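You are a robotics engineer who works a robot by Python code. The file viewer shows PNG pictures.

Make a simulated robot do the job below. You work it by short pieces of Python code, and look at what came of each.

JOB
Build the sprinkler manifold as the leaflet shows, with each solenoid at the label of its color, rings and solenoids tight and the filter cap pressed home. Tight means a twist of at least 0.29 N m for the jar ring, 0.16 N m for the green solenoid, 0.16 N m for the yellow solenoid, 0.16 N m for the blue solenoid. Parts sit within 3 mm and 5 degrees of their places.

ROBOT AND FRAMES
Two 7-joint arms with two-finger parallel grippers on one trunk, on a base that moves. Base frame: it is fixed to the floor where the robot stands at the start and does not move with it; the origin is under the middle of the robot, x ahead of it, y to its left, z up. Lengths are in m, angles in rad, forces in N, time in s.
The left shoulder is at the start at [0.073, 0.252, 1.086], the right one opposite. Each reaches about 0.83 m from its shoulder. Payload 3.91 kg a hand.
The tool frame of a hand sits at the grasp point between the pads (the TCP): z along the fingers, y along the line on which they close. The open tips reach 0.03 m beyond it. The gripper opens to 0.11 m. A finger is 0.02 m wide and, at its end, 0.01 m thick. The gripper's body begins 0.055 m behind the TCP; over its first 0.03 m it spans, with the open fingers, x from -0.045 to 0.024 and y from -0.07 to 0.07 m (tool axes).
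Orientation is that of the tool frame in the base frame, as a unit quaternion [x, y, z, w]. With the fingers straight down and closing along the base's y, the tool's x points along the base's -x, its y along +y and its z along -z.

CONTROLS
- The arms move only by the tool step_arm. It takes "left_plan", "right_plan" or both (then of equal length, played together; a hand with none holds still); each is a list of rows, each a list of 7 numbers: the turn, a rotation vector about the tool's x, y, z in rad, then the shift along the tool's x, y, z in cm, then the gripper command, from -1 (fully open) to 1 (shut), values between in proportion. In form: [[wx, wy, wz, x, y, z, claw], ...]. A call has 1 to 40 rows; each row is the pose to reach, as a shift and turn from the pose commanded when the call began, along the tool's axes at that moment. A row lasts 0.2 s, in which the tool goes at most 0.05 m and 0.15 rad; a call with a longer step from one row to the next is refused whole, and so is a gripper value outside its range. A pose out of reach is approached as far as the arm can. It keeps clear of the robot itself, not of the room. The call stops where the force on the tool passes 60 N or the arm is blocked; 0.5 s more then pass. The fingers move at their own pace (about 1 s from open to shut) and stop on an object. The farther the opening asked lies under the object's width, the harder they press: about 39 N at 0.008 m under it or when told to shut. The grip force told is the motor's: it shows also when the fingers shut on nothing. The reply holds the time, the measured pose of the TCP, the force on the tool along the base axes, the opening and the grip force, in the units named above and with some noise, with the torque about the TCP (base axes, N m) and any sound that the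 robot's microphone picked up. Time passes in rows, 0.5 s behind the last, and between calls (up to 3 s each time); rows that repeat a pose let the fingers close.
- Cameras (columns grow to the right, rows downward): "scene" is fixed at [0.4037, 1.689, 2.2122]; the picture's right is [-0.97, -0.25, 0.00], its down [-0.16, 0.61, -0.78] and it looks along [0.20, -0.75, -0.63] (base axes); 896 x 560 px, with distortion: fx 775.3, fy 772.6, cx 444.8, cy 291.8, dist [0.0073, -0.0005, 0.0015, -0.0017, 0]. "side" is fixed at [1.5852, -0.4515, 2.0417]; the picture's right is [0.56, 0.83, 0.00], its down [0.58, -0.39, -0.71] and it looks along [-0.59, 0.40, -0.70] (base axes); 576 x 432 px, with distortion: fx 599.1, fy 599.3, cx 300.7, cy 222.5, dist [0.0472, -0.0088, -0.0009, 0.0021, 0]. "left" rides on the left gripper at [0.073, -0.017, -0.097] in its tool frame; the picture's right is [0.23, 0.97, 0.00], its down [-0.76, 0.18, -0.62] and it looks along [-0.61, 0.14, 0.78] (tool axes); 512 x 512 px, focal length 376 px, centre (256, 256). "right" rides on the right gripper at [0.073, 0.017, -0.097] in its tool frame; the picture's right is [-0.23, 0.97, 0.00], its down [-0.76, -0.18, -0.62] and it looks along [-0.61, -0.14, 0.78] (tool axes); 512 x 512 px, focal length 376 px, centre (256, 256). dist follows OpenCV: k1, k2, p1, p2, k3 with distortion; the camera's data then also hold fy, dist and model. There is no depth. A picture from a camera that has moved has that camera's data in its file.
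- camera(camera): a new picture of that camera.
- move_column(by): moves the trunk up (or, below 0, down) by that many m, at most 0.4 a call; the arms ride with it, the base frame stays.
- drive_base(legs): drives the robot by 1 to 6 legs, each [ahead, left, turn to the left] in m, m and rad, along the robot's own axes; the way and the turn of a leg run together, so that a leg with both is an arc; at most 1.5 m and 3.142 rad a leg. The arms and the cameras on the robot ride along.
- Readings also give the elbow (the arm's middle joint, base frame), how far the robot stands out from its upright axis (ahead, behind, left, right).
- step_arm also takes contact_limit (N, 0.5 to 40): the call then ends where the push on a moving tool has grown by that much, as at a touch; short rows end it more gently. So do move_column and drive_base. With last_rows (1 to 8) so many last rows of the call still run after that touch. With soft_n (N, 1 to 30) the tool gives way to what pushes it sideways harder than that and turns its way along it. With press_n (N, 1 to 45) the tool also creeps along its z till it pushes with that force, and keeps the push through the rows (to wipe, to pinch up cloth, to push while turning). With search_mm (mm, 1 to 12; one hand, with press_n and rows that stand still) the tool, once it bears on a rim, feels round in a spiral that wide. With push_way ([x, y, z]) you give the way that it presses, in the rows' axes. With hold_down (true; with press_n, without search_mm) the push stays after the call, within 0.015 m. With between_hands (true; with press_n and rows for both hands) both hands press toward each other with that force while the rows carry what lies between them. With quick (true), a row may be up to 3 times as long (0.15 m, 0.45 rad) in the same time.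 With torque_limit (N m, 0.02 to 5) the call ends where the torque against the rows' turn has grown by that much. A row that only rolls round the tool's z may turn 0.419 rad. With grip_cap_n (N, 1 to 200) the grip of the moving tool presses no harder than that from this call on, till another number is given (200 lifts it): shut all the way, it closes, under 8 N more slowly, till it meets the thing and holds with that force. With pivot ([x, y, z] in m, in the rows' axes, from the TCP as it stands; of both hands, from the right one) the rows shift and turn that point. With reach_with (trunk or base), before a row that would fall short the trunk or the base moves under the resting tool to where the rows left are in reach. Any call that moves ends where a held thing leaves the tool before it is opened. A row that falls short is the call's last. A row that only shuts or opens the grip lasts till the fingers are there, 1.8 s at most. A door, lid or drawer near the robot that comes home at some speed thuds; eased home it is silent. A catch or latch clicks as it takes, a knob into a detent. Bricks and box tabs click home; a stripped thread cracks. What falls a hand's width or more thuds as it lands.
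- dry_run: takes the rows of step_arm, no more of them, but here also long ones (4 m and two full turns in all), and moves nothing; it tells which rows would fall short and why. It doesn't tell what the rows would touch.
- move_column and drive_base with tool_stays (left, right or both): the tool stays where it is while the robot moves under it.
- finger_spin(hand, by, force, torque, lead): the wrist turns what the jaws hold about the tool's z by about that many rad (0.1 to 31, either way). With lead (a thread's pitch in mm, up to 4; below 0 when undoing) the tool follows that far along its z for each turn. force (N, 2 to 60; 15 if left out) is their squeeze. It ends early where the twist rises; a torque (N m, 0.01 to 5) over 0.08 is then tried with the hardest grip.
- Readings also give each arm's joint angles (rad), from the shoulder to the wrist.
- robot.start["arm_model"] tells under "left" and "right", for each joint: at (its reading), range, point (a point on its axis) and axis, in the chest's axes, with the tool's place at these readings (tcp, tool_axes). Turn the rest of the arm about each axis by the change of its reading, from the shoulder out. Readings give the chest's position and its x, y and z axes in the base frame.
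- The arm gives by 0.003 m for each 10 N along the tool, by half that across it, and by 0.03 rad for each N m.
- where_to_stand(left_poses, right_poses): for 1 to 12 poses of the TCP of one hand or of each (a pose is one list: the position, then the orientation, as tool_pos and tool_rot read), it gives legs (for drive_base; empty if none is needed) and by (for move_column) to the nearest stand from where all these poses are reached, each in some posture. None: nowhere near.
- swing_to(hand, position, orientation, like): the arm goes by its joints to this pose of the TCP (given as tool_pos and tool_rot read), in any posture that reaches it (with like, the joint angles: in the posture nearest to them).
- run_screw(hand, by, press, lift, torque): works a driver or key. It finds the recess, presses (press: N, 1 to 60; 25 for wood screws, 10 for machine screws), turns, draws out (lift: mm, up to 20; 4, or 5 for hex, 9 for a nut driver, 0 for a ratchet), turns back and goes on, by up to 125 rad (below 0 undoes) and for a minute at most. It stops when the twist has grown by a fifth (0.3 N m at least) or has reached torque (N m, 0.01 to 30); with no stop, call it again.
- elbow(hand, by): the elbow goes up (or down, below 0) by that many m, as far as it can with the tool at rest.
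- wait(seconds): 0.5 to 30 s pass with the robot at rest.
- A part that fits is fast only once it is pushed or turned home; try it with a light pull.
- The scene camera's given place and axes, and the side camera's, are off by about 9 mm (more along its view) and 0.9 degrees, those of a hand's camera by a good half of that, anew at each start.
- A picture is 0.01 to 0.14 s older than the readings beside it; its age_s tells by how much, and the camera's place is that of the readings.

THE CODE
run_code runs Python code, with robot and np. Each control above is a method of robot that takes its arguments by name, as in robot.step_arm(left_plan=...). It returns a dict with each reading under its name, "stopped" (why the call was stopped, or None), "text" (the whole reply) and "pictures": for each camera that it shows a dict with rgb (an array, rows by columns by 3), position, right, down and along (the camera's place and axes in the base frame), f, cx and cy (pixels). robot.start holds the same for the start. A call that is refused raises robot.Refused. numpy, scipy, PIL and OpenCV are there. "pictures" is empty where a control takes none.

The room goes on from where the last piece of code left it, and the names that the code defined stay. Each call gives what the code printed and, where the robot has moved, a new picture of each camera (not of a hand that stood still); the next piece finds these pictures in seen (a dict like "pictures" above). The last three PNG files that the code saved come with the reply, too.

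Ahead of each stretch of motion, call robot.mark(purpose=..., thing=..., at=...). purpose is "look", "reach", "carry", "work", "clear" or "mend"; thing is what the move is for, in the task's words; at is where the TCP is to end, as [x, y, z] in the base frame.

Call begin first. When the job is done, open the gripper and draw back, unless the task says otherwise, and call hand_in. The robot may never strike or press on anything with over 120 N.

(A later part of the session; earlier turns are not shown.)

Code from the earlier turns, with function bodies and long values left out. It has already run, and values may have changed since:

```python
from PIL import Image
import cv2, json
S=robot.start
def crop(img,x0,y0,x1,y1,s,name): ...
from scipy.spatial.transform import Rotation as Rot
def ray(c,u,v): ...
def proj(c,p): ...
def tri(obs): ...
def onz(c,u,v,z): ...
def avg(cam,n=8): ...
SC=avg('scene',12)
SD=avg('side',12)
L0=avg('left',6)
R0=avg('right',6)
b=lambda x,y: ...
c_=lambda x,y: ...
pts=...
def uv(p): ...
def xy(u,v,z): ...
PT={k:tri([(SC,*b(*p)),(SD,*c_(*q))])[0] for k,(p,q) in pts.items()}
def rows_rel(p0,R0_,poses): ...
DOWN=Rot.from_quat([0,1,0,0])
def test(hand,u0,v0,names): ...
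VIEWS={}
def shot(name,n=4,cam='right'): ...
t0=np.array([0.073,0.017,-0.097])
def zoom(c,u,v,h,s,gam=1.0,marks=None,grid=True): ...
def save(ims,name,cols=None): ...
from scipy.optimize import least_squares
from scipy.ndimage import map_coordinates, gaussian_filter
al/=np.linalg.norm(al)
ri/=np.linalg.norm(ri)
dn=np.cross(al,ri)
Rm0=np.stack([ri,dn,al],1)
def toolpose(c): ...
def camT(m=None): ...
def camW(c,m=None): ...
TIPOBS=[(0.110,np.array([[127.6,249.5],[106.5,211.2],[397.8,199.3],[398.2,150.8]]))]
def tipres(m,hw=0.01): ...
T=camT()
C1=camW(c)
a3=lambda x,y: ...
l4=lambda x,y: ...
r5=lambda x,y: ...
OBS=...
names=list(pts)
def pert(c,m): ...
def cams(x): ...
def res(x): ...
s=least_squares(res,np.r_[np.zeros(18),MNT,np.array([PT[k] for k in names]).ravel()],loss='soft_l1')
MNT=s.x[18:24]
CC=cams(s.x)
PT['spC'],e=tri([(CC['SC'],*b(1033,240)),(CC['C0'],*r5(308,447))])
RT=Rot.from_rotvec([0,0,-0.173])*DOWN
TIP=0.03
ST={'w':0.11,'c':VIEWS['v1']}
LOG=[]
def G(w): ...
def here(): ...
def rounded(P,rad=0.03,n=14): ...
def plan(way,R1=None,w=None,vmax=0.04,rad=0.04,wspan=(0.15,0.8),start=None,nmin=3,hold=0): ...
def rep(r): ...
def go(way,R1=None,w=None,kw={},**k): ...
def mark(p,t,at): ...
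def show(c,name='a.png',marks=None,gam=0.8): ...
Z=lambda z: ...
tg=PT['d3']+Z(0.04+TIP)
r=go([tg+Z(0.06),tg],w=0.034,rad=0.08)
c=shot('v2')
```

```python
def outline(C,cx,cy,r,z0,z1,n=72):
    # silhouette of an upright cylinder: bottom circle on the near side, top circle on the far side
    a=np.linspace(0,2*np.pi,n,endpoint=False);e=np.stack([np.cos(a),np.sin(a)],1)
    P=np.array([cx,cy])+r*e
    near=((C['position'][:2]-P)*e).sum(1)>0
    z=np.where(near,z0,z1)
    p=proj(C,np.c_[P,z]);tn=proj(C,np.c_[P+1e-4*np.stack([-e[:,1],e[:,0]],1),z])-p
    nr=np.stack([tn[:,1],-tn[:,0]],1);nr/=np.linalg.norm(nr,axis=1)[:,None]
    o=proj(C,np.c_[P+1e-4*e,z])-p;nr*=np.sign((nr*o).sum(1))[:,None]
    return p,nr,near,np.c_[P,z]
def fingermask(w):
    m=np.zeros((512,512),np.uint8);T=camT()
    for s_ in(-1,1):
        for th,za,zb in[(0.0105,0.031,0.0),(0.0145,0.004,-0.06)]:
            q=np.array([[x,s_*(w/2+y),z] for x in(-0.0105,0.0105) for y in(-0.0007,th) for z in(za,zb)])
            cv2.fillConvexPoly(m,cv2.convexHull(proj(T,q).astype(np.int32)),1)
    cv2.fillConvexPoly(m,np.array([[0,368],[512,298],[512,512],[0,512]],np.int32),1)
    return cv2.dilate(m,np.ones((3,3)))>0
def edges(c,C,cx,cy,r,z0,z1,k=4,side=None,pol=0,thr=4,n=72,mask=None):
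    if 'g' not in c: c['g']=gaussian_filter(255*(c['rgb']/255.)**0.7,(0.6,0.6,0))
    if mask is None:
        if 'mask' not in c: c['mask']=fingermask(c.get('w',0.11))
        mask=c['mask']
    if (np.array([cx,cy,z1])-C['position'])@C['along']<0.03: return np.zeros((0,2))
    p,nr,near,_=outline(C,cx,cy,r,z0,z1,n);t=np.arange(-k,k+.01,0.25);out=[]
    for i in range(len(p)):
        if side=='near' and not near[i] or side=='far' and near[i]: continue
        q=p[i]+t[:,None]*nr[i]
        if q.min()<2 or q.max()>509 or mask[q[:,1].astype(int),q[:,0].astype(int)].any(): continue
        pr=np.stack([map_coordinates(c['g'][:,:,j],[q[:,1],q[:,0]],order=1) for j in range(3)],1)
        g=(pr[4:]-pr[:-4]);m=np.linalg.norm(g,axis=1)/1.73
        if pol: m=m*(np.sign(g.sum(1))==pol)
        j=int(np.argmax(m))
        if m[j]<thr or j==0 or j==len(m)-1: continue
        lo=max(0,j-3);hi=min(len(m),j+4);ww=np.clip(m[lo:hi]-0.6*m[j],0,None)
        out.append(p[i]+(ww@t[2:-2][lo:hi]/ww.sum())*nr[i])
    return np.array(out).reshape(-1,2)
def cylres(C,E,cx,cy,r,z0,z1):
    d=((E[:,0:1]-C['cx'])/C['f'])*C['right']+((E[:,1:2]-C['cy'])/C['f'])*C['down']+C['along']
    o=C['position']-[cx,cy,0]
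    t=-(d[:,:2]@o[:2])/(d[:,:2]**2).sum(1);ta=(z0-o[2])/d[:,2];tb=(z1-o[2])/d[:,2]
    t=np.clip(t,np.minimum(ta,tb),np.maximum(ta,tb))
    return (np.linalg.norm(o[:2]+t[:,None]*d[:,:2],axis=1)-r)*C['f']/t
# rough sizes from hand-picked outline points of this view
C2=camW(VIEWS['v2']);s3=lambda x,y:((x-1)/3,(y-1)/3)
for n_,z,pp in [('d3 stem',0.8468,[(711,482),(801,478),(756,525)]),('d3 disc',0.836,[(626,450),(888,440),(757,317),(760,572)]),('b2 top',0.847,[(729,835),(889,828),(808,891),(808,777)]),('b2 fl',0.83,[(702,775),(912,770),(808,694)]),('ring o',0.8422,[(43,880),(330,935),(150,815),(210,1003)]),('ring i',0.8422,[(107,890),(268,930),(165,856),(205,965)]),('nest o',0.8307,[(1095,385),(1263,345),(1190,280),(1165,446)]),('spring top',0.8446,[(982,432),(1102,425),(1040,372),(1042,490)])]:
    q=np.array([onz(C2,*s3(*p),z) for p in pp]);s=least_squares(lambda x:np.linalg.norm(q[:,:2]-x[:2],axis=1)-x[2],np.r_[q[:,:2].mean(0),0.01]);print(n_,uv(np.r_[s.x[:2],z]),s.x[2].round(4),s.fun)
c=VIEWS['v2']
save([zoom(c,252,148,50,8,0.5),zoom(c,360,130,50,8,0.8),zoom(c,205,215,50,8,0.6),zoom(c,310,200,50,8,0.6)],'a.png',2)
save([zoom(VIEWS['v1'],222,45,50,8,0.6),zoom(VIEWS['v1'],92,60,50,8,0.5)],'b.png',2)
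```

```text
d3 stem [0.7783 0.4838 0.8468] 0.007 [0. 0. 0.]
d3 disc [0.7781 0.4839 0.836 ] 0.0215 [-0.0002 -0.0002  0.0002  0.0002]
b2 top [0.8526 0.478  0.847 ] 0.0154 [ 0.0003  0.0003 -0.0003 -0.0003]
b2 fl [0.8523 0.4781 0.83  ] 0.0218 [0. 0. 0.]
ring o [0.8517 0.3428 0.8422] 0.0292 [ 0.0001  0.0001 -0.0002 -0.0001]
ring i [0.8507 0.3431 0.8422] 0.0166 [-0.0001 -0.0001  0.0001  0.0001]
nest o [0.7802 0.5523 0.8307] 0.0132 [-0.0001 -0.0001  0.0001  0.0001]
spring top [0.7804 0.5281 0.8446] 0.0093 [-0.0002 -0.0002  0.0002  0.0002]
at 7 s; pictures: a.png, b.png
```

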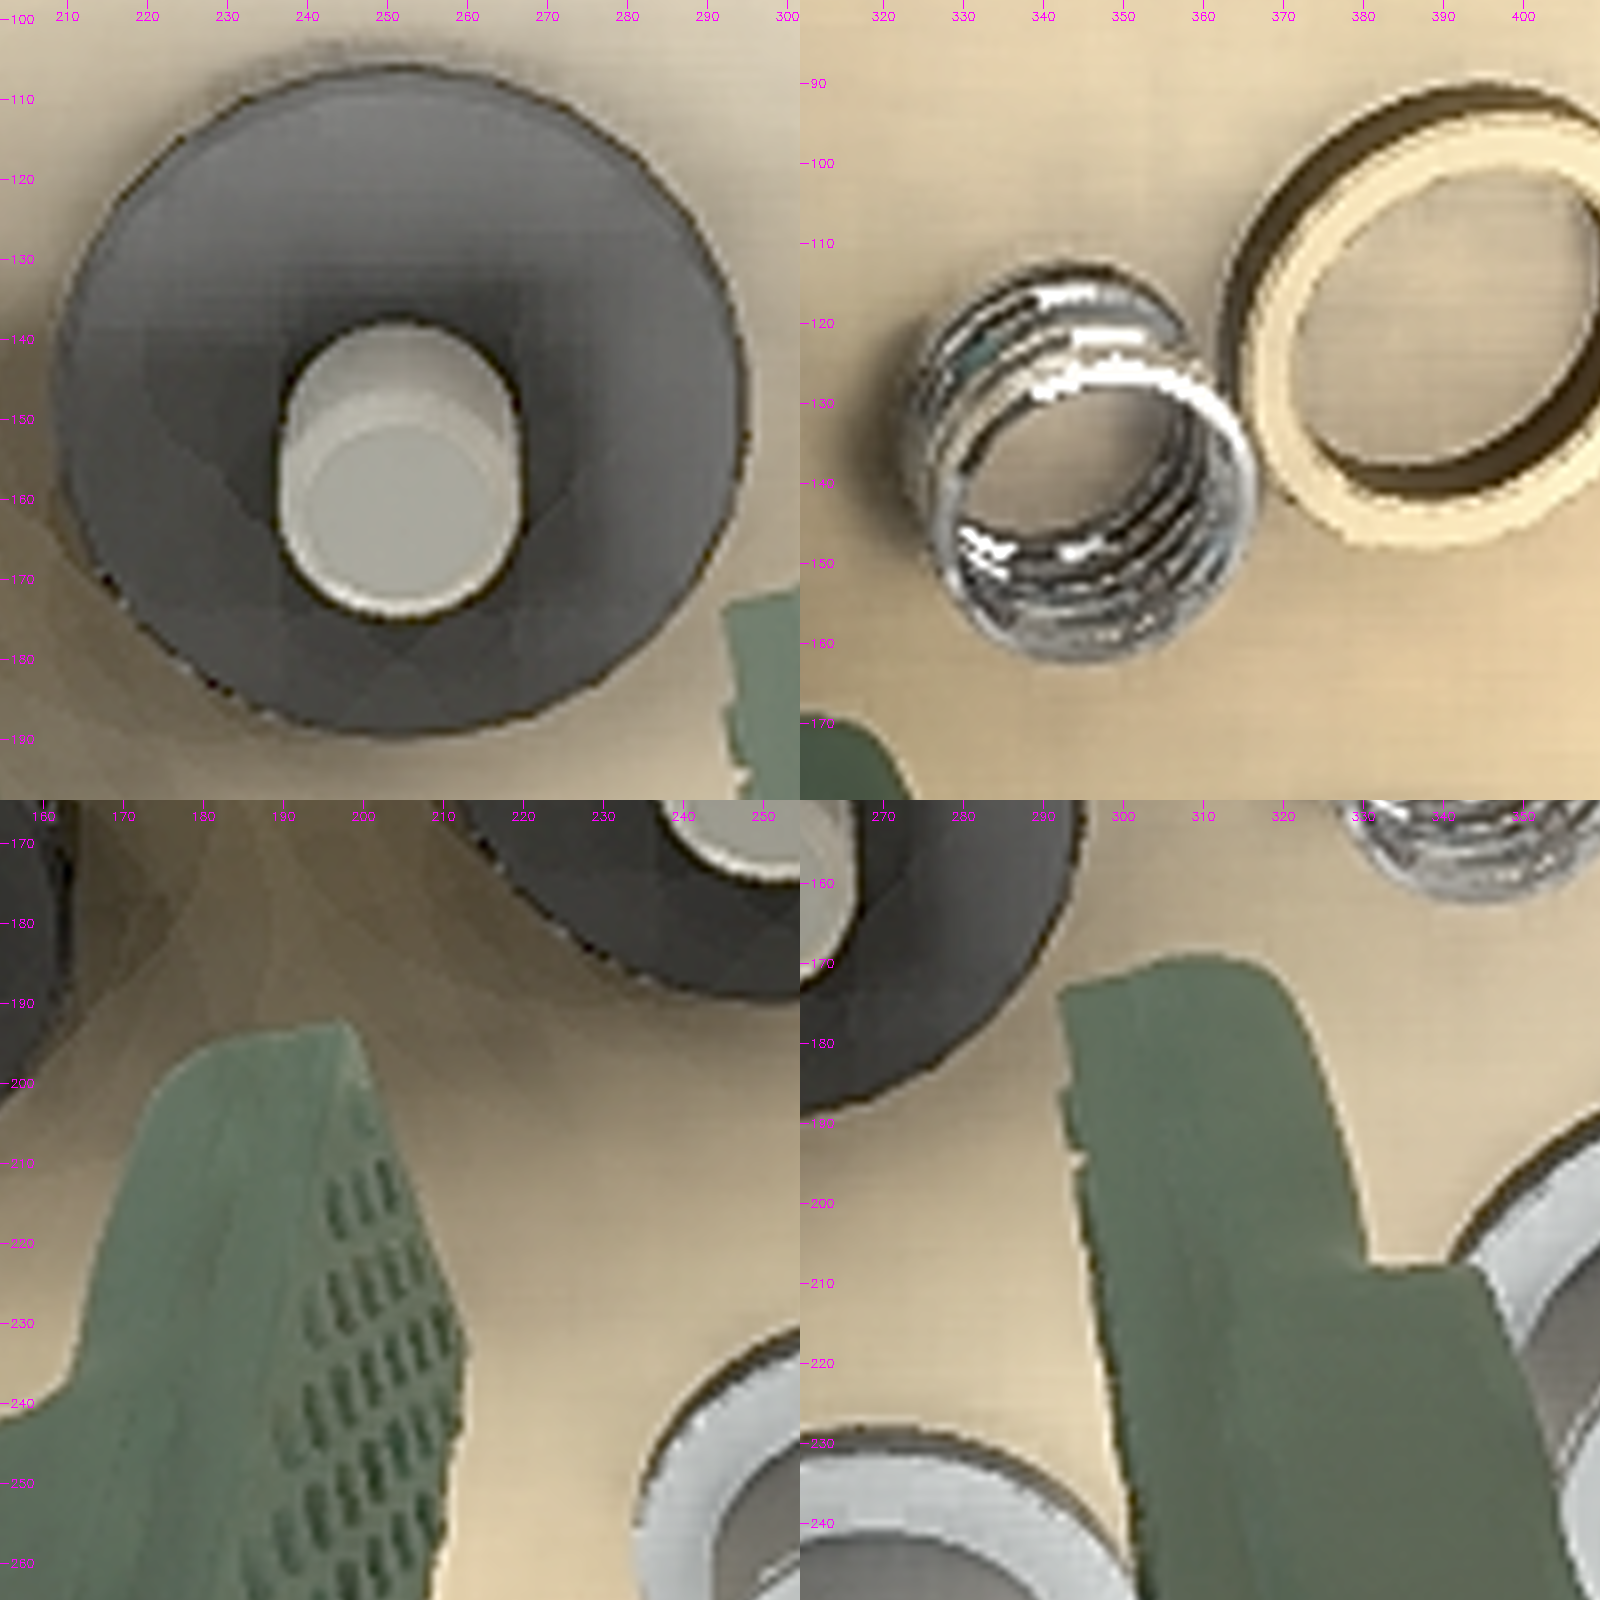

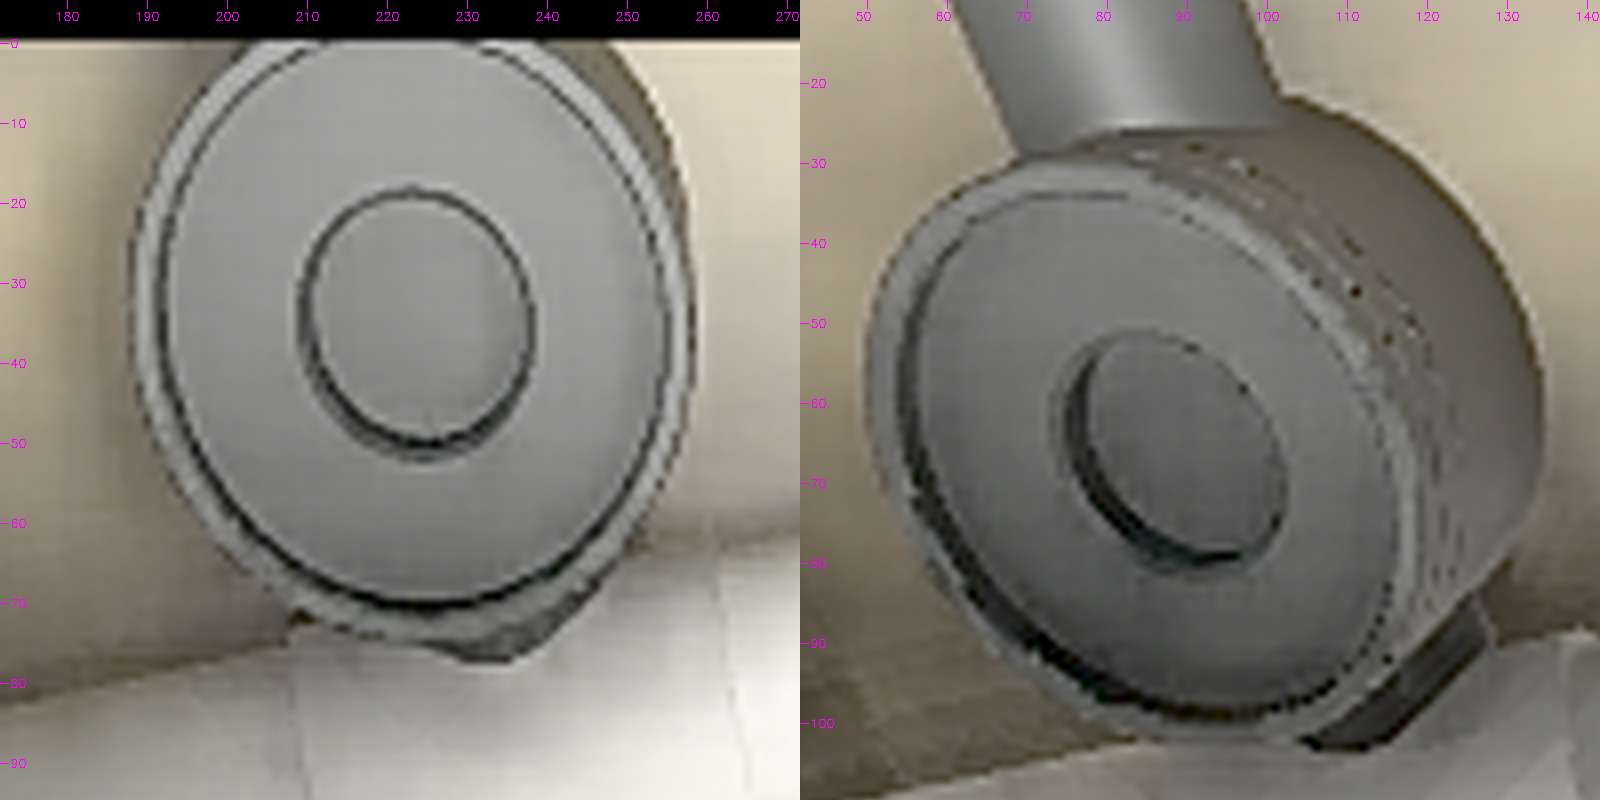

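```python
TIPOBS.append((0.034,np.array([[212.9,233.0],[197.8,191.9],[np.nan,np.nan],[291.8,174.1]])))
VIEWS['v2']['w']=0.034;VIEWS['v1']['w']=0.11;R0['w']=0.11;VIEWS['v0']=R0
D=dict(zB=0.826,rd=0.0212,zd0=0.834,zd1=0.836,rs=0.007,zs=0.846,rf=0.0215,zf=0.829,rb=0.0152,zb=0.847,rr=0.029,zr=0.842,ri=0.0166,rn=0.0132,zn=0.830,rsc=0.0045,zsc=0.827,rni=0.0102)
FE={'d':[('rd','zd0','zd1',None,0),('rs','zd1','zs',None,-1)],'b':[('rf','zB','zf','near',1),('rb','zf','zb','far',0)],'ring':[('rr','zB','zr',None,0),('ri','zr','zr',None,0)],'brass':[('rn','zn','zn','near',-1),('rni','zn','zn','far',1)],'screw':[('rsc','zB','zsc',None,1)]}
OBJ={k:('d' if k[0]=='d' else 'ring' if k[0]=='r' else 'brass' if k=='brass' else 'screw' if k[0]=='s' else 'b') for k in ['d1','d2','d3','b1','b2','b3','ring1','ring2','ring3','brass','screw3','screw4']}
XY={k:PT[k][:2].copy() for k in PT}
GONE={}   # object -> index of first view in which it is no longer at its start place
USE=['v1','v2']
def collect(k=4):
    out=[]
    for vi,vn in enumerate(USE):
        c=VIEWS[vn];C=camW(c)
        for o,t in OBJ.items():
            if vi>=GONE.get(o,999): continue
            for f in FE[t]:
                E=edges(c,C,*XY[o],D[f[0]],D[f[1]],D[f[2]],k=k,side=f[3],pol=f[4],n=48)
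                if len(E)>=8: out.append((vn,o,f,E))
    return out
def bundle(k=4,verbose=True):
    global MNT
    ob=collect(k);on=sorted({o[1] for o in ob});dn_=sorted({x for o in ob for x in o[2][:3]})
    x0=np.r_[MNT,[D[d] for d in dn_],np.concatenate([XY[o] for o in on]),0.0097]
    def res(x,det=False):
        Cs={vn:camW(VIEWS[vn],x[:6]) for vn in {o[0] for o in ob}};d=dict(zip(dn_,x[6:6+len(dn_)]));p=dict(zip(on,x[6+len(dn_):-1].reshape(-1,2)))
        o=[cylres(Cs[vn],E,*p[o],d[f[0]],d[f[1]],d[f[2]]) for vn,o,f,E in ob]
        if det: return o
        return np.concatenate(o+[tipres(x[:6],x[-1])*3,x[:3]/0.004,x[3:6]/0.006,(x[6:]-x0[6:])/0.01])
    s=least_squares(res,x0,loss='cauchy',f_scale=0.5,x_scale=0.001)
    x=s.x;MNT=x[:6];D.update(zip(dn_,x[6:6+len(dn_)]));XY.update(zip(on,x[6+len(dn_):-1].reshape(-1,2)))
    if verbose:
        print('mount',MNT,'hw',x[-1],'med',np.median(np.abs(s.fun)),'tips',tipres(MNT,x[-1]).round(1));print({k:round(float(v),4) for k,v in D.items()})
        print({o:uv(np.r_[XY[o],0])[:2].round(4).tolist() for o in on})
    return ob
bundle(5,False);bundle(3,False);ob=bundle(2.5)
show(VIEWS['v2'],'a.png',[o[3] for o in ob if o[0]=='v2'])
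```

```text
mount [-0.0004  0.0014  0.0027 -0.0035  0.0042 -0.0034] hw 0.009622194142614067 med 0.1595177813318104 tips [ 0.1  0.  -0.1  0.1 -0.  -1.1  0.   0.1  2.  -0.   2.2 -0.   0.   0.
 -1.8 -0.8]
{'zB': 0.8276, 'rd': 0.0213, 'zd0': 0.8339, 'zd1': 0.8362, 'rs': 0.0068, 'zs': 0.8469, 'rf': 0.0217, 'zf': 0.829, 'rb': 0.0156, 'zb': 0.8471, 'rr': 0.029, 'zr': 0.8427, 'ri': 0.0164, 'rn': 0.0128, 'zn': 0.833, 'rsc': 0.0043, 'zsc': 0.8263, 'rni': 0.0099}
{'b1': [0.8564, 0.4102], 'b2': [0.8519, 0.4779], 'b3': [0.8356, 0.5437], 'brass': [0.7796, 0.5515], 'd1': [0.7751, 0.3235], 'd2': [0.7774, 0.4157], 'd3': [0.7785, 0.4836], 'ring1': [0.8409, 0.1662], 'ring2': [0.8455, 0.2482], 'ring3': [0.8509, 0.3425], 'screw3': [0.7433, 0.5823], 'screw4': [0.8815, 0.5801]}
at 7 s; pictures: a.png
```

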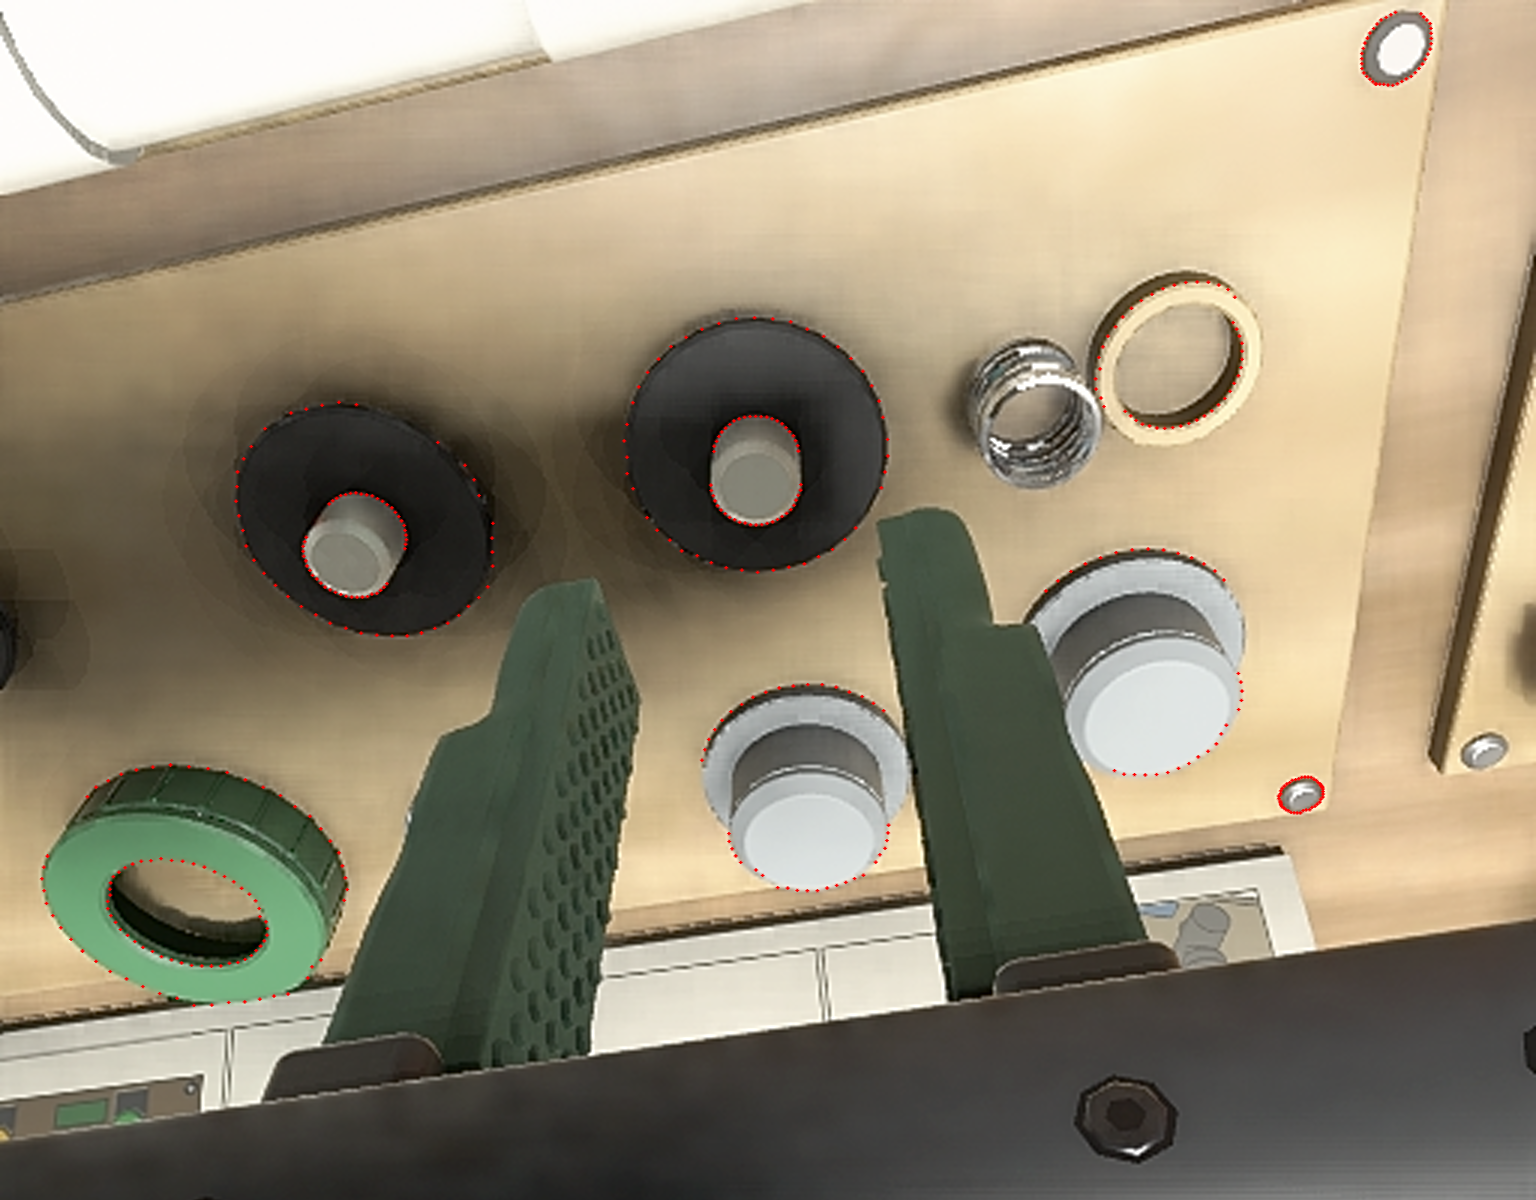

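```python
FP=np.array([0.0098,0.001])
def tipres(m,fp):
    out=[]
    for w,o in TIPOBS:
        T=np.array([[x*fp[0],y*(w/2+fp[1]),0.03] for y in(-1,1) for x in(-1,1)])
        out.append(np.nan_to_num((proj(camT(m),T)-o).ravel()))
    return np.concatenate(out)
def bundle(k=4,verbose=True):
    global MNT,FP
    ob=collect(k);on=sorted({o[1] for o in ob});dn_=sorted({x for o in ob for x in o[2][:3]})
    x0=np.r_[MNT,[D[d] for d in dn_],np.concatenate([XY[o] for o in on]),FP]
    def res(x):
        Cs={vn:camW(VIEWS[vn],x[:6]) for vn in {o[0] for o in ob}};d=dict(zip(dn_,x[6:6+len(dn_)]));p=dict(zip(on,x[6+len(dn_):-2].reshape(-1,2)))
        o=[cylres(Cs[vn],E,*p[o],d[f[0]],d[f[1]],d[f[2]]) for vn,o,f,E in ob]
        return np.concatenate(o+[tipres(x[:6],x[-2:])]*3+[x[:3]/0.008,x[3:6]/0.012,(x[6:]-x0[6:])/0.01])
    s=least_squares(res,x0,loss='cauchy',f_scale=0.5,x_scale=0.001)
    x=s.x;MNT=x[:6];FP=x[-2:];D.update(zip(dn_,x[6:6+len(dn_)]));XY.update(zip(on,x[6+len(dn_):-2].reshape(-1,2)))
    if verbose:
        print('mount',MNT,'FP',FP,'med',np.median(np.abs(s.fun)),'tips',tipres(MNT,FP).round(1));print({k:round(float(v),4) for k,v in D.items()})
        print({o:uv(np.r_[XY[o],0])[:2].round(4).tolist() for o in on})
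    return ob
bundle(3,False);ob=bundle(2.5)
print([l for t in LOG for l in t.split('\n') if 'right_grip_w' in l])
```

```text
mount [ 0.001   0.0018  0.0004 -0.0041  0.0044 -0.0045] FP [0.0098 0.0011] med 0.16162539820207872 tips [-0.  -0.  -0.4 -0.2 -0.1 -0.8  0.   0.2  0.2  0.3  0.2  0.2  0.   0.
  0.1 -1.3]
{'zB': 0.83, 'rd': 0.0213, 'zd0': 0.8362, 'zd1': 0.8385, 'rs': 0.0068, 'zs': 0.8492, 'rf': 0.0217, 'zf': 0.83, 'rb': 0.0157, 'zb': 0.8493, 'rr': 0.029, 'zr': 0.8451, 'ri': 0.0164, 'rn': 0.0129, 'zn': 0.835, 'rsc': 0.0043, 'zsc': 0.8286, 'rni': 0.0099}
{'b1': [0.8552, 0.4105], 'b2': [0.8505, 0.4783], 'b3': [0.8342, 0.5441], 'brass': [0.7783, 0.552], 'd1': [0.774, 0.3238], 'd2': [0.7761, 0.416], 'd3': [0.7772, 0.484], 'ring1': [0.84, 0.1664], 'ring2': [0.8444, 0.2485], 'ring3': [0.8497, 0.3428], 'screw3': [0.7418, 0.5826], 'screw4': [0.8801, 0.5805]}
['right_grip_width: 0.0345']
at 7 s; pictures: none, as the robot has not moved
```

```python
def grab(p,w=None,cap=15,vmax=0.02,R1=None,way=()):
    rows,w=plan(list(way)+[p],R1,w,vmax=vmax,nmin=4)
    rows+=[rows[-1],rows[-1][:6]+[1.0],rows[-1][:6]+[1.0]]
    d=robot.dry_run(right_plan=rows)
    if 'every row' not in d['text']: raise RuntimeError(d['text'])
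    r=robot.step_arm(right_plan=rows,grip_cap_n=cap);ST['w']=0.0;rep(r);return r
def shotw(name,w,n=4):
    c=shot(name,n);c['w']=w;return c
p=np.r_[XY['d3'],0.8400+TIP]
mark('reach','diaphragm',p)
r=grab(p,w=0.028,cap=15)
c=shotw('v3',0.0136);C=camW(c)
show(c,'a.png',[outline(C,*XY['d3'],D['rd'],D['zd0'],D['zd1'])[0],outline(C,*XY['d3'],D['rs'],D['zd1'],D['zs'])[0],outline(C,*XY['d2'],D['rd'],D['zd0'],D['zd1'])[0]],gam=0.6)
```

```text
t 9.8 stop None | tcp uv [0.7774 0.4834 0.8702] rot err [ 0.0041 -0.0013 -0.0009] w 0.0129 gf 11.7 F [0.7, -0.3, 0.3] T [-0.01, -0.01, -0.01]
   q [2.08, 0.236, -1.6, 1.56, -1.599, 1.529, -1.813] ["right joints allow a turn about the tool's z of: [4.887, -1.047]"]
at 10 s; pictures: scene, right, side, a.png
```

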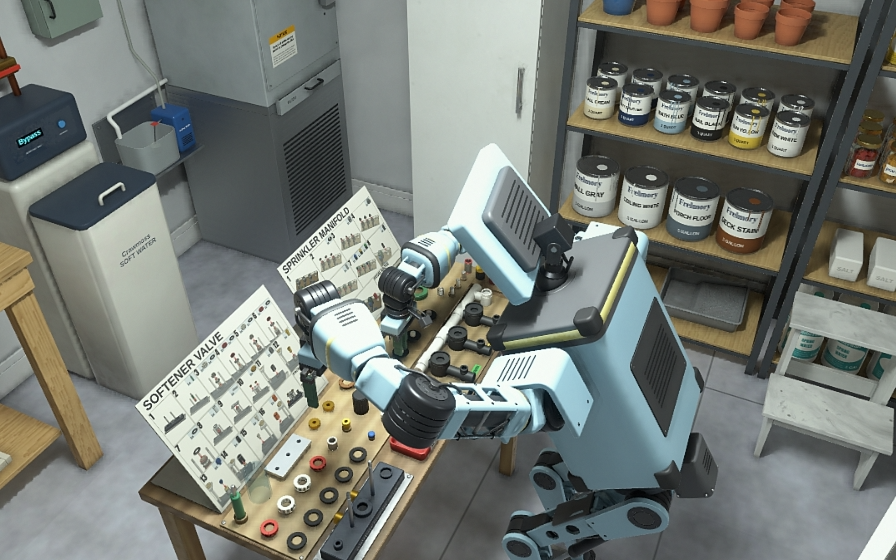

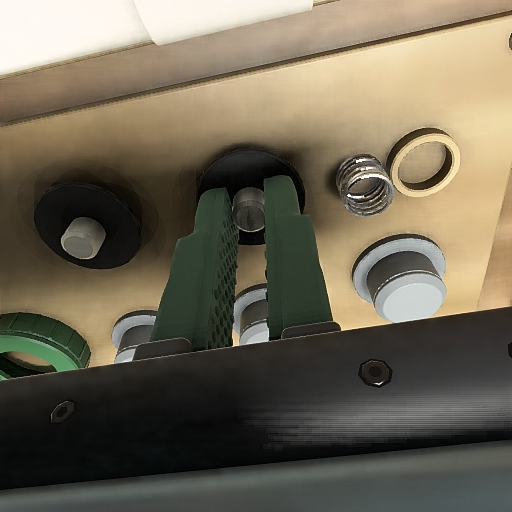

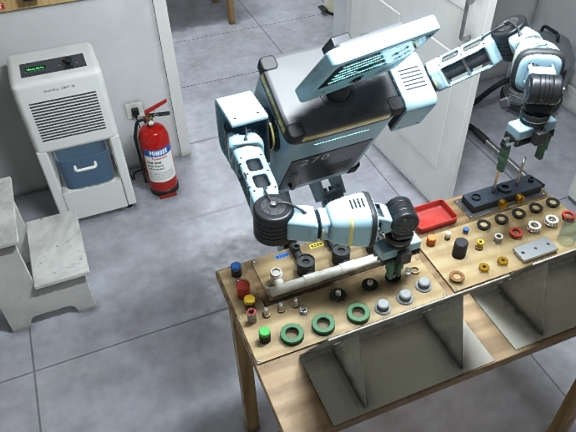

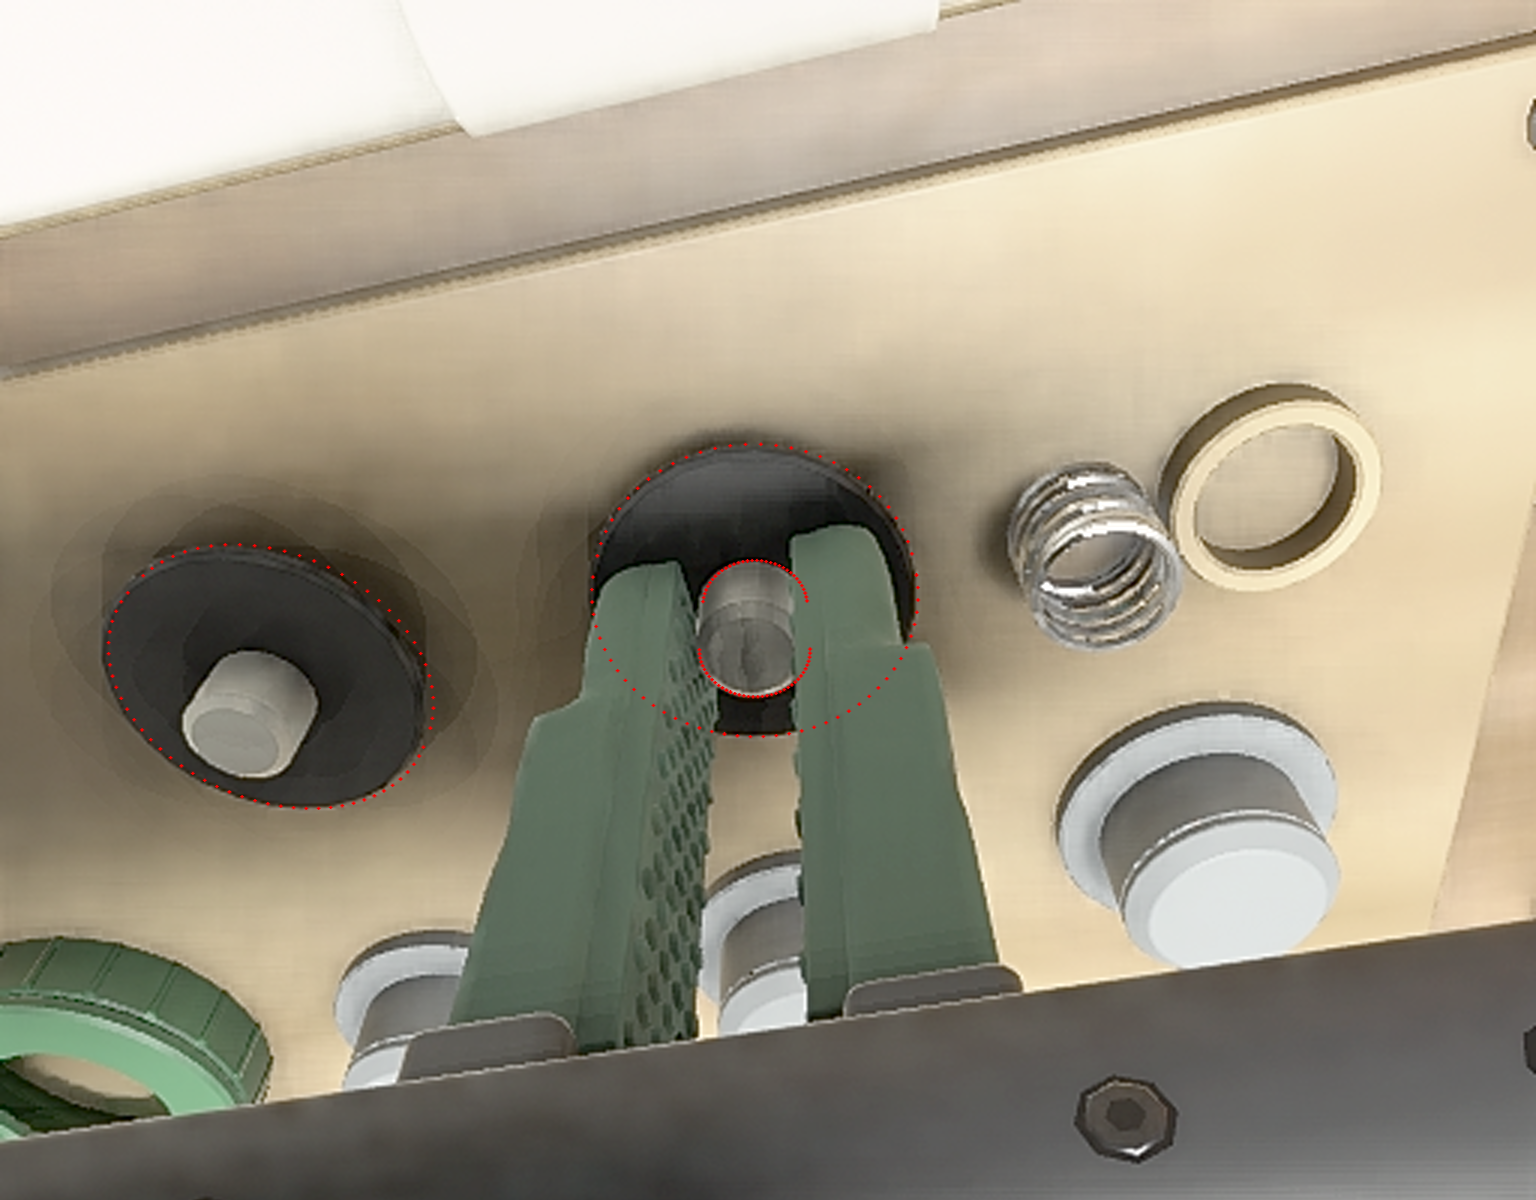

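```python
print(r['pictures']['right']['position'],c['position'],r['pictures']['right']['along'],c['along'],r['right_tool_pos'],toolpose(c)[0],r['right_tool_rot'],toolpose(c)[1].as_quat())
GONE['d3']=2;USE.append('v3')
def viewfit(vn,k=3):
    ob=[o for o in collect(k) if o[0]==vn];C=camW(VIEWS[vn])
    def res(x):
        Cc=pert(C,x)
        return np.concatenate([cylres(Cc,E,*XY[o],D[f[0]],D[f[1]],D[f[2]]) for _,o,f,E in ob]+[x[:3]/0.002,x[3:]/0.01])
    s=least_squares(res,np.zeros(6),loss='cauchy',f_scale=0.5,x_scale=0.001)
    print(vn,s.x,np.median(np.abs(res(np.zeros(6)))),np.median(np.abs(s.fun)),sorted({o[1] for o in ob}))
for v in USE: viewfit(v)
bundle(3,False);ob=bundle(2.5)
for v in USE: viewfit(v)
```

```text
Traceback (most recent call last):
  File "code15", line 2, in <module>
    print(r['pictures']['right']['position'],c['position'],r['pictures']['right']['along'],c['along'],r['right_tool_pos'],toolpose(c)[0],r['right_tool_rot'],toolpose(c)[1].as_quat())
          ~~~~~~~~~~~~~^^^^^^^^^
KeyError: 'right'
at 10 s; pictures: none, as the robot has not moved
```

```python
print(seen['right']['position'],c['position'],seen['right']['along'],c['along'],r['right_tool_pos'],toolpose(c)[0],r['right_tool_rot'],toolpose(c)[1].as_quat())
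GONE['d3']=2;USE.append('v3')
def viewfit(vn,k=3):
    ob=[o for o in collect(k) if o[0]==vn];C=camW(VIEWS[vn])
    def res(x):
        Cc=pert(C,x)
        return np.concatenate([cylres(Cc,E,*XY[o],D[f[0]],D[f[1]],D[f[2]]) for _,o,f,E in ob]+[x[:3]/0.002,x[3:]/0.01])
    s=least_squares(res,np.zeros(6),loss='cauchy',f_scale=0.5,x_scale=0.001)
    print(vn,s.x,np.median(np.abs(res(np.zeros(6)))),np.median(np.abs(s.fun)),sorted({o[1] for o in ob}))
for v in USE: viewfit(v)
bundle(3,False);ob=bundle(2.5)
for v in USE: viewfit(v)
```

```text
[0.784  0.3611 0.9672] [0.784  0.3611 0.9672] [ 0.574  -0.2413 -0.7825] [ 0.574  -0.2413 -0.7825] [0.8529, 0.332, 0.8691] [0.8531 0.3321 0.8702] [0.087, 0.996, 0.003, -0.001] [0.0868 0.9962 0.0021 0.0005]
v1 [-0.0004  0.0001 -0.0002 -0.0001 -0.0012 -0.0001] 0.18596073753262088 0.18115822056441472 ['b1', 'b2', 'brass', 'd1', 'd2', 'd3', 'ring1', 'ring2', 'ring3', 'screw3']
v2 [ 0.     -0.      0.      0.0001  0.0003 -0.    ] 0.15928428721280874 0.15620596643825468 ['b2', 'b3', 'brass', 'd2', 'd3', 'ring3', 'screw3', 'screw4']
v3 [ 0.0003  0.0008  0.0002  0.0009  0.0005 -0.0001] 1.2302046019161847 0.23150602823521785 ['b1', 'b3', 'brass', 'd2', 'ring3']
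mount [ 0.0016  0.002   0.0008 -0.0079  0.0055 -0.0115] FP [0.0097 0.001 ] med 0.2271703308416224 tips [-0.3 -1.  -0.1 -0.7 -0.3  0.3  0.2  2.1  0.1  0.   0.6  0.5  0.   0.
  0.1 -0.2]
{'zB': 0.8306, 'rd': 0.0212, 'zd0': 0.8369, 'zd1': 0.8391, 'rs': 0.0068, 'zs': 0.8494, 'rf': 0.0218, 'zf': 0.8298, 'rb': 0.0156, 'zb': 0.8495, 'rr': 0.029, 'zr': 0.8458, 'ri': 0.0165, 'rn': 0.013, 'zn': 0.8312, 'rsc': 0.0043, 'zsc': 0.8293, 'rni': 0.0103}
{'b1': [0.856, 0.4105], 'b2': [0.8508, 0.4785], 'b3': [0.8337, 0.5436], 'brass': [0.7794, 0.5524], 'd1': [0.775, 0.3235], 'd2': [0.7764, 0.4156], 'd3': [0.777, 0.4838], 'ring1': [0.8423, 0.166], 'ring2': [0.8461, 0.2484], 'ring3': [0.8506, 0.343], 'screw3': [0.741, 0.5815], 'screw4': [0.8787, 0.5805]}
v1 [-0.0003  0.0001 -0.0001 -0.0001 -0.001  -0.0004] 0.2196793443332442 0.2128365814009601 ['b1', 'b2', 'brass', 'd1', 'd2', 'd3', 'ring1', 'ring2', 'ring3', 'screw3']
v2 [ 0.0001 -0.0003  0.0002  0.0008  0.001   0.0002] 0.2087945099443153 0.20422712388922534 ['b2', 'b3', 'brass', 'd2', 'd3', 'ring3', 'screw3', 'screw4']
v3 [0.0006 0.0001 0.0001 0.0005 0.0029 0.0013] 0.5112348714009705 0.29441827661882986 ['b1', 'b3', 'brass', 'd2', 'ring3']
at 10 s; pictures: none, as the robot has not moved
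```

```python
prev=VIEWS['v3']
for i in range(2):
    r=robot.wait(seconds=0.5);c=shot('tmp',2);p,R=toolpose(c)
    sh=cv2.phaseCorrelate(np.float32(prev['rgb'][100:300,320:500].mean(2)),np.float32(c['rgb'][100:300,320:500].mean(2)))
    print(r['t'],p,(R*RT.inv()).as_rotvec(),r['right_tool_pos'],r['right_tool_rot'],r['right_grip_width'],r['right_gripper_force'],r['right_ft_force'],sh,r['robot x, y, heading'],r['chest position'])
```

```text
10.3 [0.8531 0.3321 0.8702] [ 0.0041 -0.0013 -0.0009] [0.8529, 0.3321, 0.8691] [0.087, 0.996, 0.003, -0.001] 0.0129 11.5 [0.2, 0.3, -1.1] ((0.013404602747797867, 0.04021426784592563), 1.0014170237912072) [0.3547, 0.4287, -0.173] [0.4101, 0.4188, 1.0928]
10.8 [0.8531 0.3321 0.8702] [ 0.0041 -0.0013 -0.0009] [0.8529, 0.3321, 0.8691] [0.087, 0.996, 0.003, -0.001] 0.0129 11.6 [-0.4, -1.1, -1.0] ((0.008980742089548244, 0.055652813408372026), 1.0063904520670572) [0.3547, 0.4287, -0.173] [0.4101, 0.4188, 1.0928]
at 11 s; pictures: scene, side
```

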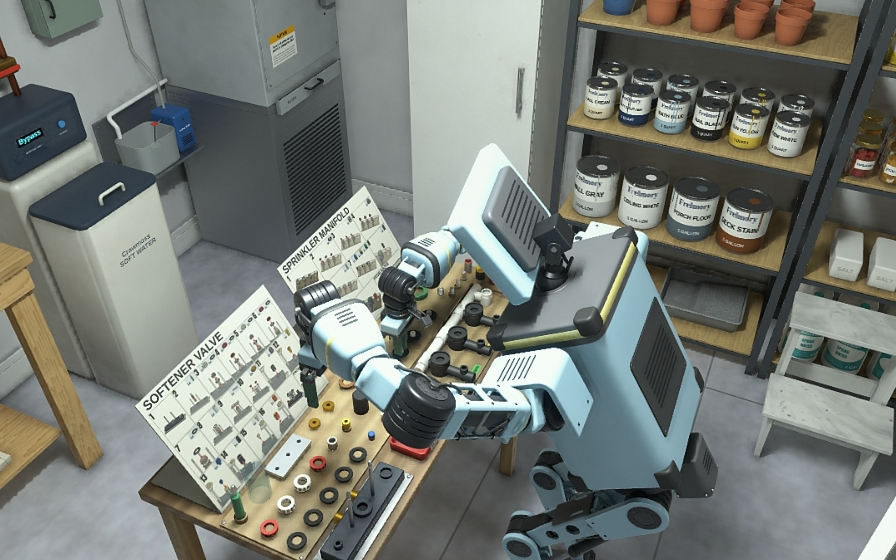

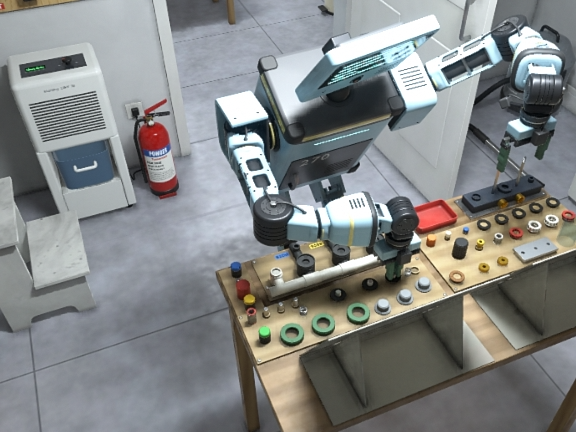

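```python
def camV(c,m=None,off=None):
    return pert(camW(c,m),c.get('off',np.zeros(6)) if off is None else off)
def toolV(c):
    p,R=toolpose(c);o=c.get('off',np.zeros(6));cp=camW(c)['position'];Q=Rot.from_rotvec(o[3:])
    return cp+o[:3]+Q.apply(p-cp),Q*R
FROM={}
def collect(k=4,views=None):
    out=[]
    for vi,vn in enumerate(USE):
        if views and vn not in views: continue
        c=VIEWS[vn];C=camV(c)
        for o,t in OBJ.items():
            if vi>=GONE.get(o,999) or vi<FROM.get(o,0): continue
            for f in FE[t]:
                E=edges(c,C,*XY[o],D[f[0]],D[f[1]],D[f[2]],k=k,side=f[3],pol=f[4],n=48)
                if len(E)>=8: out.append((vn,o,f,E))
    return out
from scipy.sparse import lil_matrix
def bundle(k=4,verbose=True):
    global MNT,FP
    ob=collect(k);on=sorted({o[1] for o in ob});dn_=sorted({x for o in ob for x in o[2][:3]});vs=[v for v in USE if v in {o[0] for o in ob}]
    i1=8;i2=i1+len(dn_);i3=i2+2*len(on)
    x0=np.r_[MNT,FP,[D[d] for d in dn_],np.concatenate([XY[o] for o in on]),np.concatenate([VIEWS[v].get('off',np.zeros(6)) for v in vs])]
    sg=np.tile([0.0005]*3+[0.002]*3,len(vs))
    def res(x):
        Cs={vn:camV(VIEWS[vn],x[:6],x[i3+6*i:i3+6*i+6]) for i,vn in enumerate(vs)};d=dict(zip(dn_,x[i1:i2]));p=dict(zip(on,x[i2:i3].reshape(-1,2)))
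        e=np.concatenate([cylres(Cs[vn],E,*p[o],d[f[0]],d[f[1]],d[f[2]]) for vn,o,f,E in ob])
        e=np.sign(e)*0.5*np.sqrt(np.log1p((e/0.5)**2))
        return np.concatenate([e,tipres(x[:6],x[6:8])*1.5,x[:3]/0.004,x[3:6]/0.006,(x[6:i3]-x0[6:i3])/0.005,x[i3:]/sg])
    s=least_squares(res,x0,x_scale=0.001,max_nfev=15,ftol=1e-4)
    x=s.x;MNT=x[:6];FP=x[6:8];D.update(zip(dn_,x[i1:i2]));XY.update(zip(on,x[i2:i3].reshape(-1,2)))
    for i,v in enumerate(vs): VIEWS[v]['off']=x[i3+6*i:i3+6*i+6]
    if verbose:
        print('mount',MNT,'FP',FP,'med',np.median(np.abs(s.fun)),'tips',tipres(MNT,FP).round(1));print({k:round(float(v),4) for k,v in D.items()})
        print({o:uv(np.r_[XY[o],0])[:2].round(4).tolist() for o in on})
        for v in vs: print(v,VIEWS[v]['off'])
    return ob
FE['brass']=[('rn','zB','zn','near',1),('rni','zn','zn','far',1)]
bundle(3,False);ob=bundle(2.5)
# valve rims in v1
C=camV(VIEWS['v1'])
for n_,z,pp in [('beds rim out',0.870,[(187.6,33),(258.3,37),(222,75),(196,7),(200,66),(252,62)]),('beds rim in',0.870,[(191,33),(255.6,37),(223,71.6),(201,6),(204,65)]),('beds hole',0.867,[(208.7,33),(238.6,36),(223,17.6),(224,52.5)]),('pots rim out',0.870,[(49.5,55),(119.5,75),(77,30.3),(96,102.5),(57,81)]),('pots hole',0.867,[(73,63),(102.5,70),(85,50.7),(91,81.6)])]:
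    q=np.array([onz(C,*p,z) for p in pp]);s=least_squares(lambda x:np.linalg.norm(q[:,:2]-x[:2],axis=1)-x[2],np.r_[q[:,:2].mean(0),0.01]);print(n_,uv(np.r_[s.x[:2],z]),s.x[2].round(4),s.fun)
```

```text
mount [ 0.001   0.0023  0.0005 -0.0041  0.0016 -0.0058] FP [0.0098 0.001 ] med 0.16046591102890362 tips [ 0.  -0.  -0.2 -0.  -0.1 -0.5  0.   0.5  0.2  0.5  0.2  0.5  0.   0.
 -0.1 -0.9]
{'zB': 0.8301, 'rd': 0.0212, 'zd0': 0.8363, 'zd1': 0.8386, 'rs': 0.0069, 'zs': 0.8489, 'rf': 0.0216, 'zf': 0.83, 'rb': 0.0156, 'zb': 0.8495, 'rr': 0.0289, 'zr': 0.8455, 'ri': 0.0164, 'rn': 0.0129, 'zn': 0.8358, 'rsc': 0.0043, 'zsc': 0.8287, 'rni': 0.0097}
{'b1': [0.8549, 0.41], 'b2': [0.8501, 0.4777], 'b3': [0.8337, 0.5433], 'brass': [0.7779, 0.5511], 'd1': [0.774, 0.3232], 'd2': [0.776, 0.4154], 'd3': [0.7771, 0.4834], 'ring1': [0.8399, 0.1656], 'ring2': [0.8443, 0.2479], 'ring3': [0.8495, 0.3423], 'screw3': [0.7416, 0.5817], 'screw4': [0.8793, 0.5795]}
v1 [-0.0001  0.      0.      0.     -0.0005  0.0001]
v2 [-0.0001 -0.0003 -0.0001 -0.0009  0.0003  0.0001]
v3 [ 0.0001  0.0003  0.0001  0.0008 -0.0002 -0.0001]
beds rim out [0.6605 0.388  0.87  ] 0.0252 [-0.0002 -0.0002 -0.0007  0.      0.0005  0.0005]
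beds rim in [0.66   0.3881 0.87  ] 0.023 [-0.0004  0.0001 -0.0004  0.0001  0.0006]
beds hole [0.6596 0.3884 0.867 ] 0.0108 [-0.0001 -0.0001  0.0001  0.0001]
pots rim out [0.6583 0.2822 0.87  ] 0.0249 [ 0.      0.0003 -0.0002 -0.0004  0.0003]
pots hole [0.6578 0.2837 0.867 ] 0.0106 [ 0.  0. -0. -0.]
at 11 s; pictures: none, as the robot has not moved
```

```python
CMD={'R':RT*Rot.identity()}
def here():
    c=robot.camera(camera='right')['pictures']['right']
    last=ST.get('view')
    if last is not None and np.allclose(last['position'],c['position'],atol=2e-5): p,R=toolV(last)
    else: p,R=toolpose(c)
    if ST.get('Rc') is not None: R=ST['Rc']   # the commanded orientation is tracked
    return p,R
def rep(r):
    p,R=toolpose(robot.camera(camera='right')['pictures']['right'])
    e=(R*RT.inv()).as_rotvec()
    print('t',r['t'],'stop',r['stopped'],'| tcp uv',uv(p),'rd',uv(np.array(r['right_tool_pos'])),'rot',e,'w',r['right_grip_width'],'gf',r['right_gripper_force'],'F',r['right_ft_force'],'T',r['right_torque'])
    ex=[l for l in r['text'].split('\n') if not l.startswith(('t:','left_','right_','trunk travel','robot x','stands out','chest'))]
    print('   q',r['right_joint angles'],ex)
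    LOG.append(r['text']);return p,R
def shotw(name,w,n=4):
    c=shot(name,n);c['w']=w;ST['view']=c;return c
ST['view']=VIEWS['v3'];ST['Rc']=Rot.from_rotvec([0.002,-0.001,-0.0005])*RT
HELD=dict(off=RT.inv().apply(np.r_[XY['d3'],D['zd1']]-toolV(VIEWS['v3'])[0]));print(HELD)
p0,_=here()
tg=np.r_[PT['v_lawn'][:2],0.870+0.042+TIP]
mark('carry','diaphragm',np.r_[tg[:2],0.871+TIP])
r=go([np.r_[p0[:2],tg[2]+0.008],tg],rad=0.05);ST['Rc']=RT
c=shotw('v4',0.0136);C=camV(c)
show(c,'a.png',[outline(C,*PT['v_lawn'][:2],0.025,0.87,0.87)[0],outline(C,*PT['v_beds'][:2],0.025,0.87,0.87)[0]],gam=0.5)
```

```text
{'off': array([ 0.0005, -0.0003,  0.0317])}
t 12.7 stop None | tcp uv [0.6606 0.4922 0.9437] rd [0.6618 0.4918 0.9424] rot [ 0.0051  0.0061 -0.0011] w 0.0128 gf 14.8 F [0.3, -0.4, 0.2] T [0.01, -0.03, 0.03]
   q [2.187, 0.258, -1.506, 1.948, -1.463, 1.618, -1.443] ["right joints allow a turn about the tool's z of: [4.712, -1.571]"]
at 13 s; pictures: scene, right, side, a.png
```

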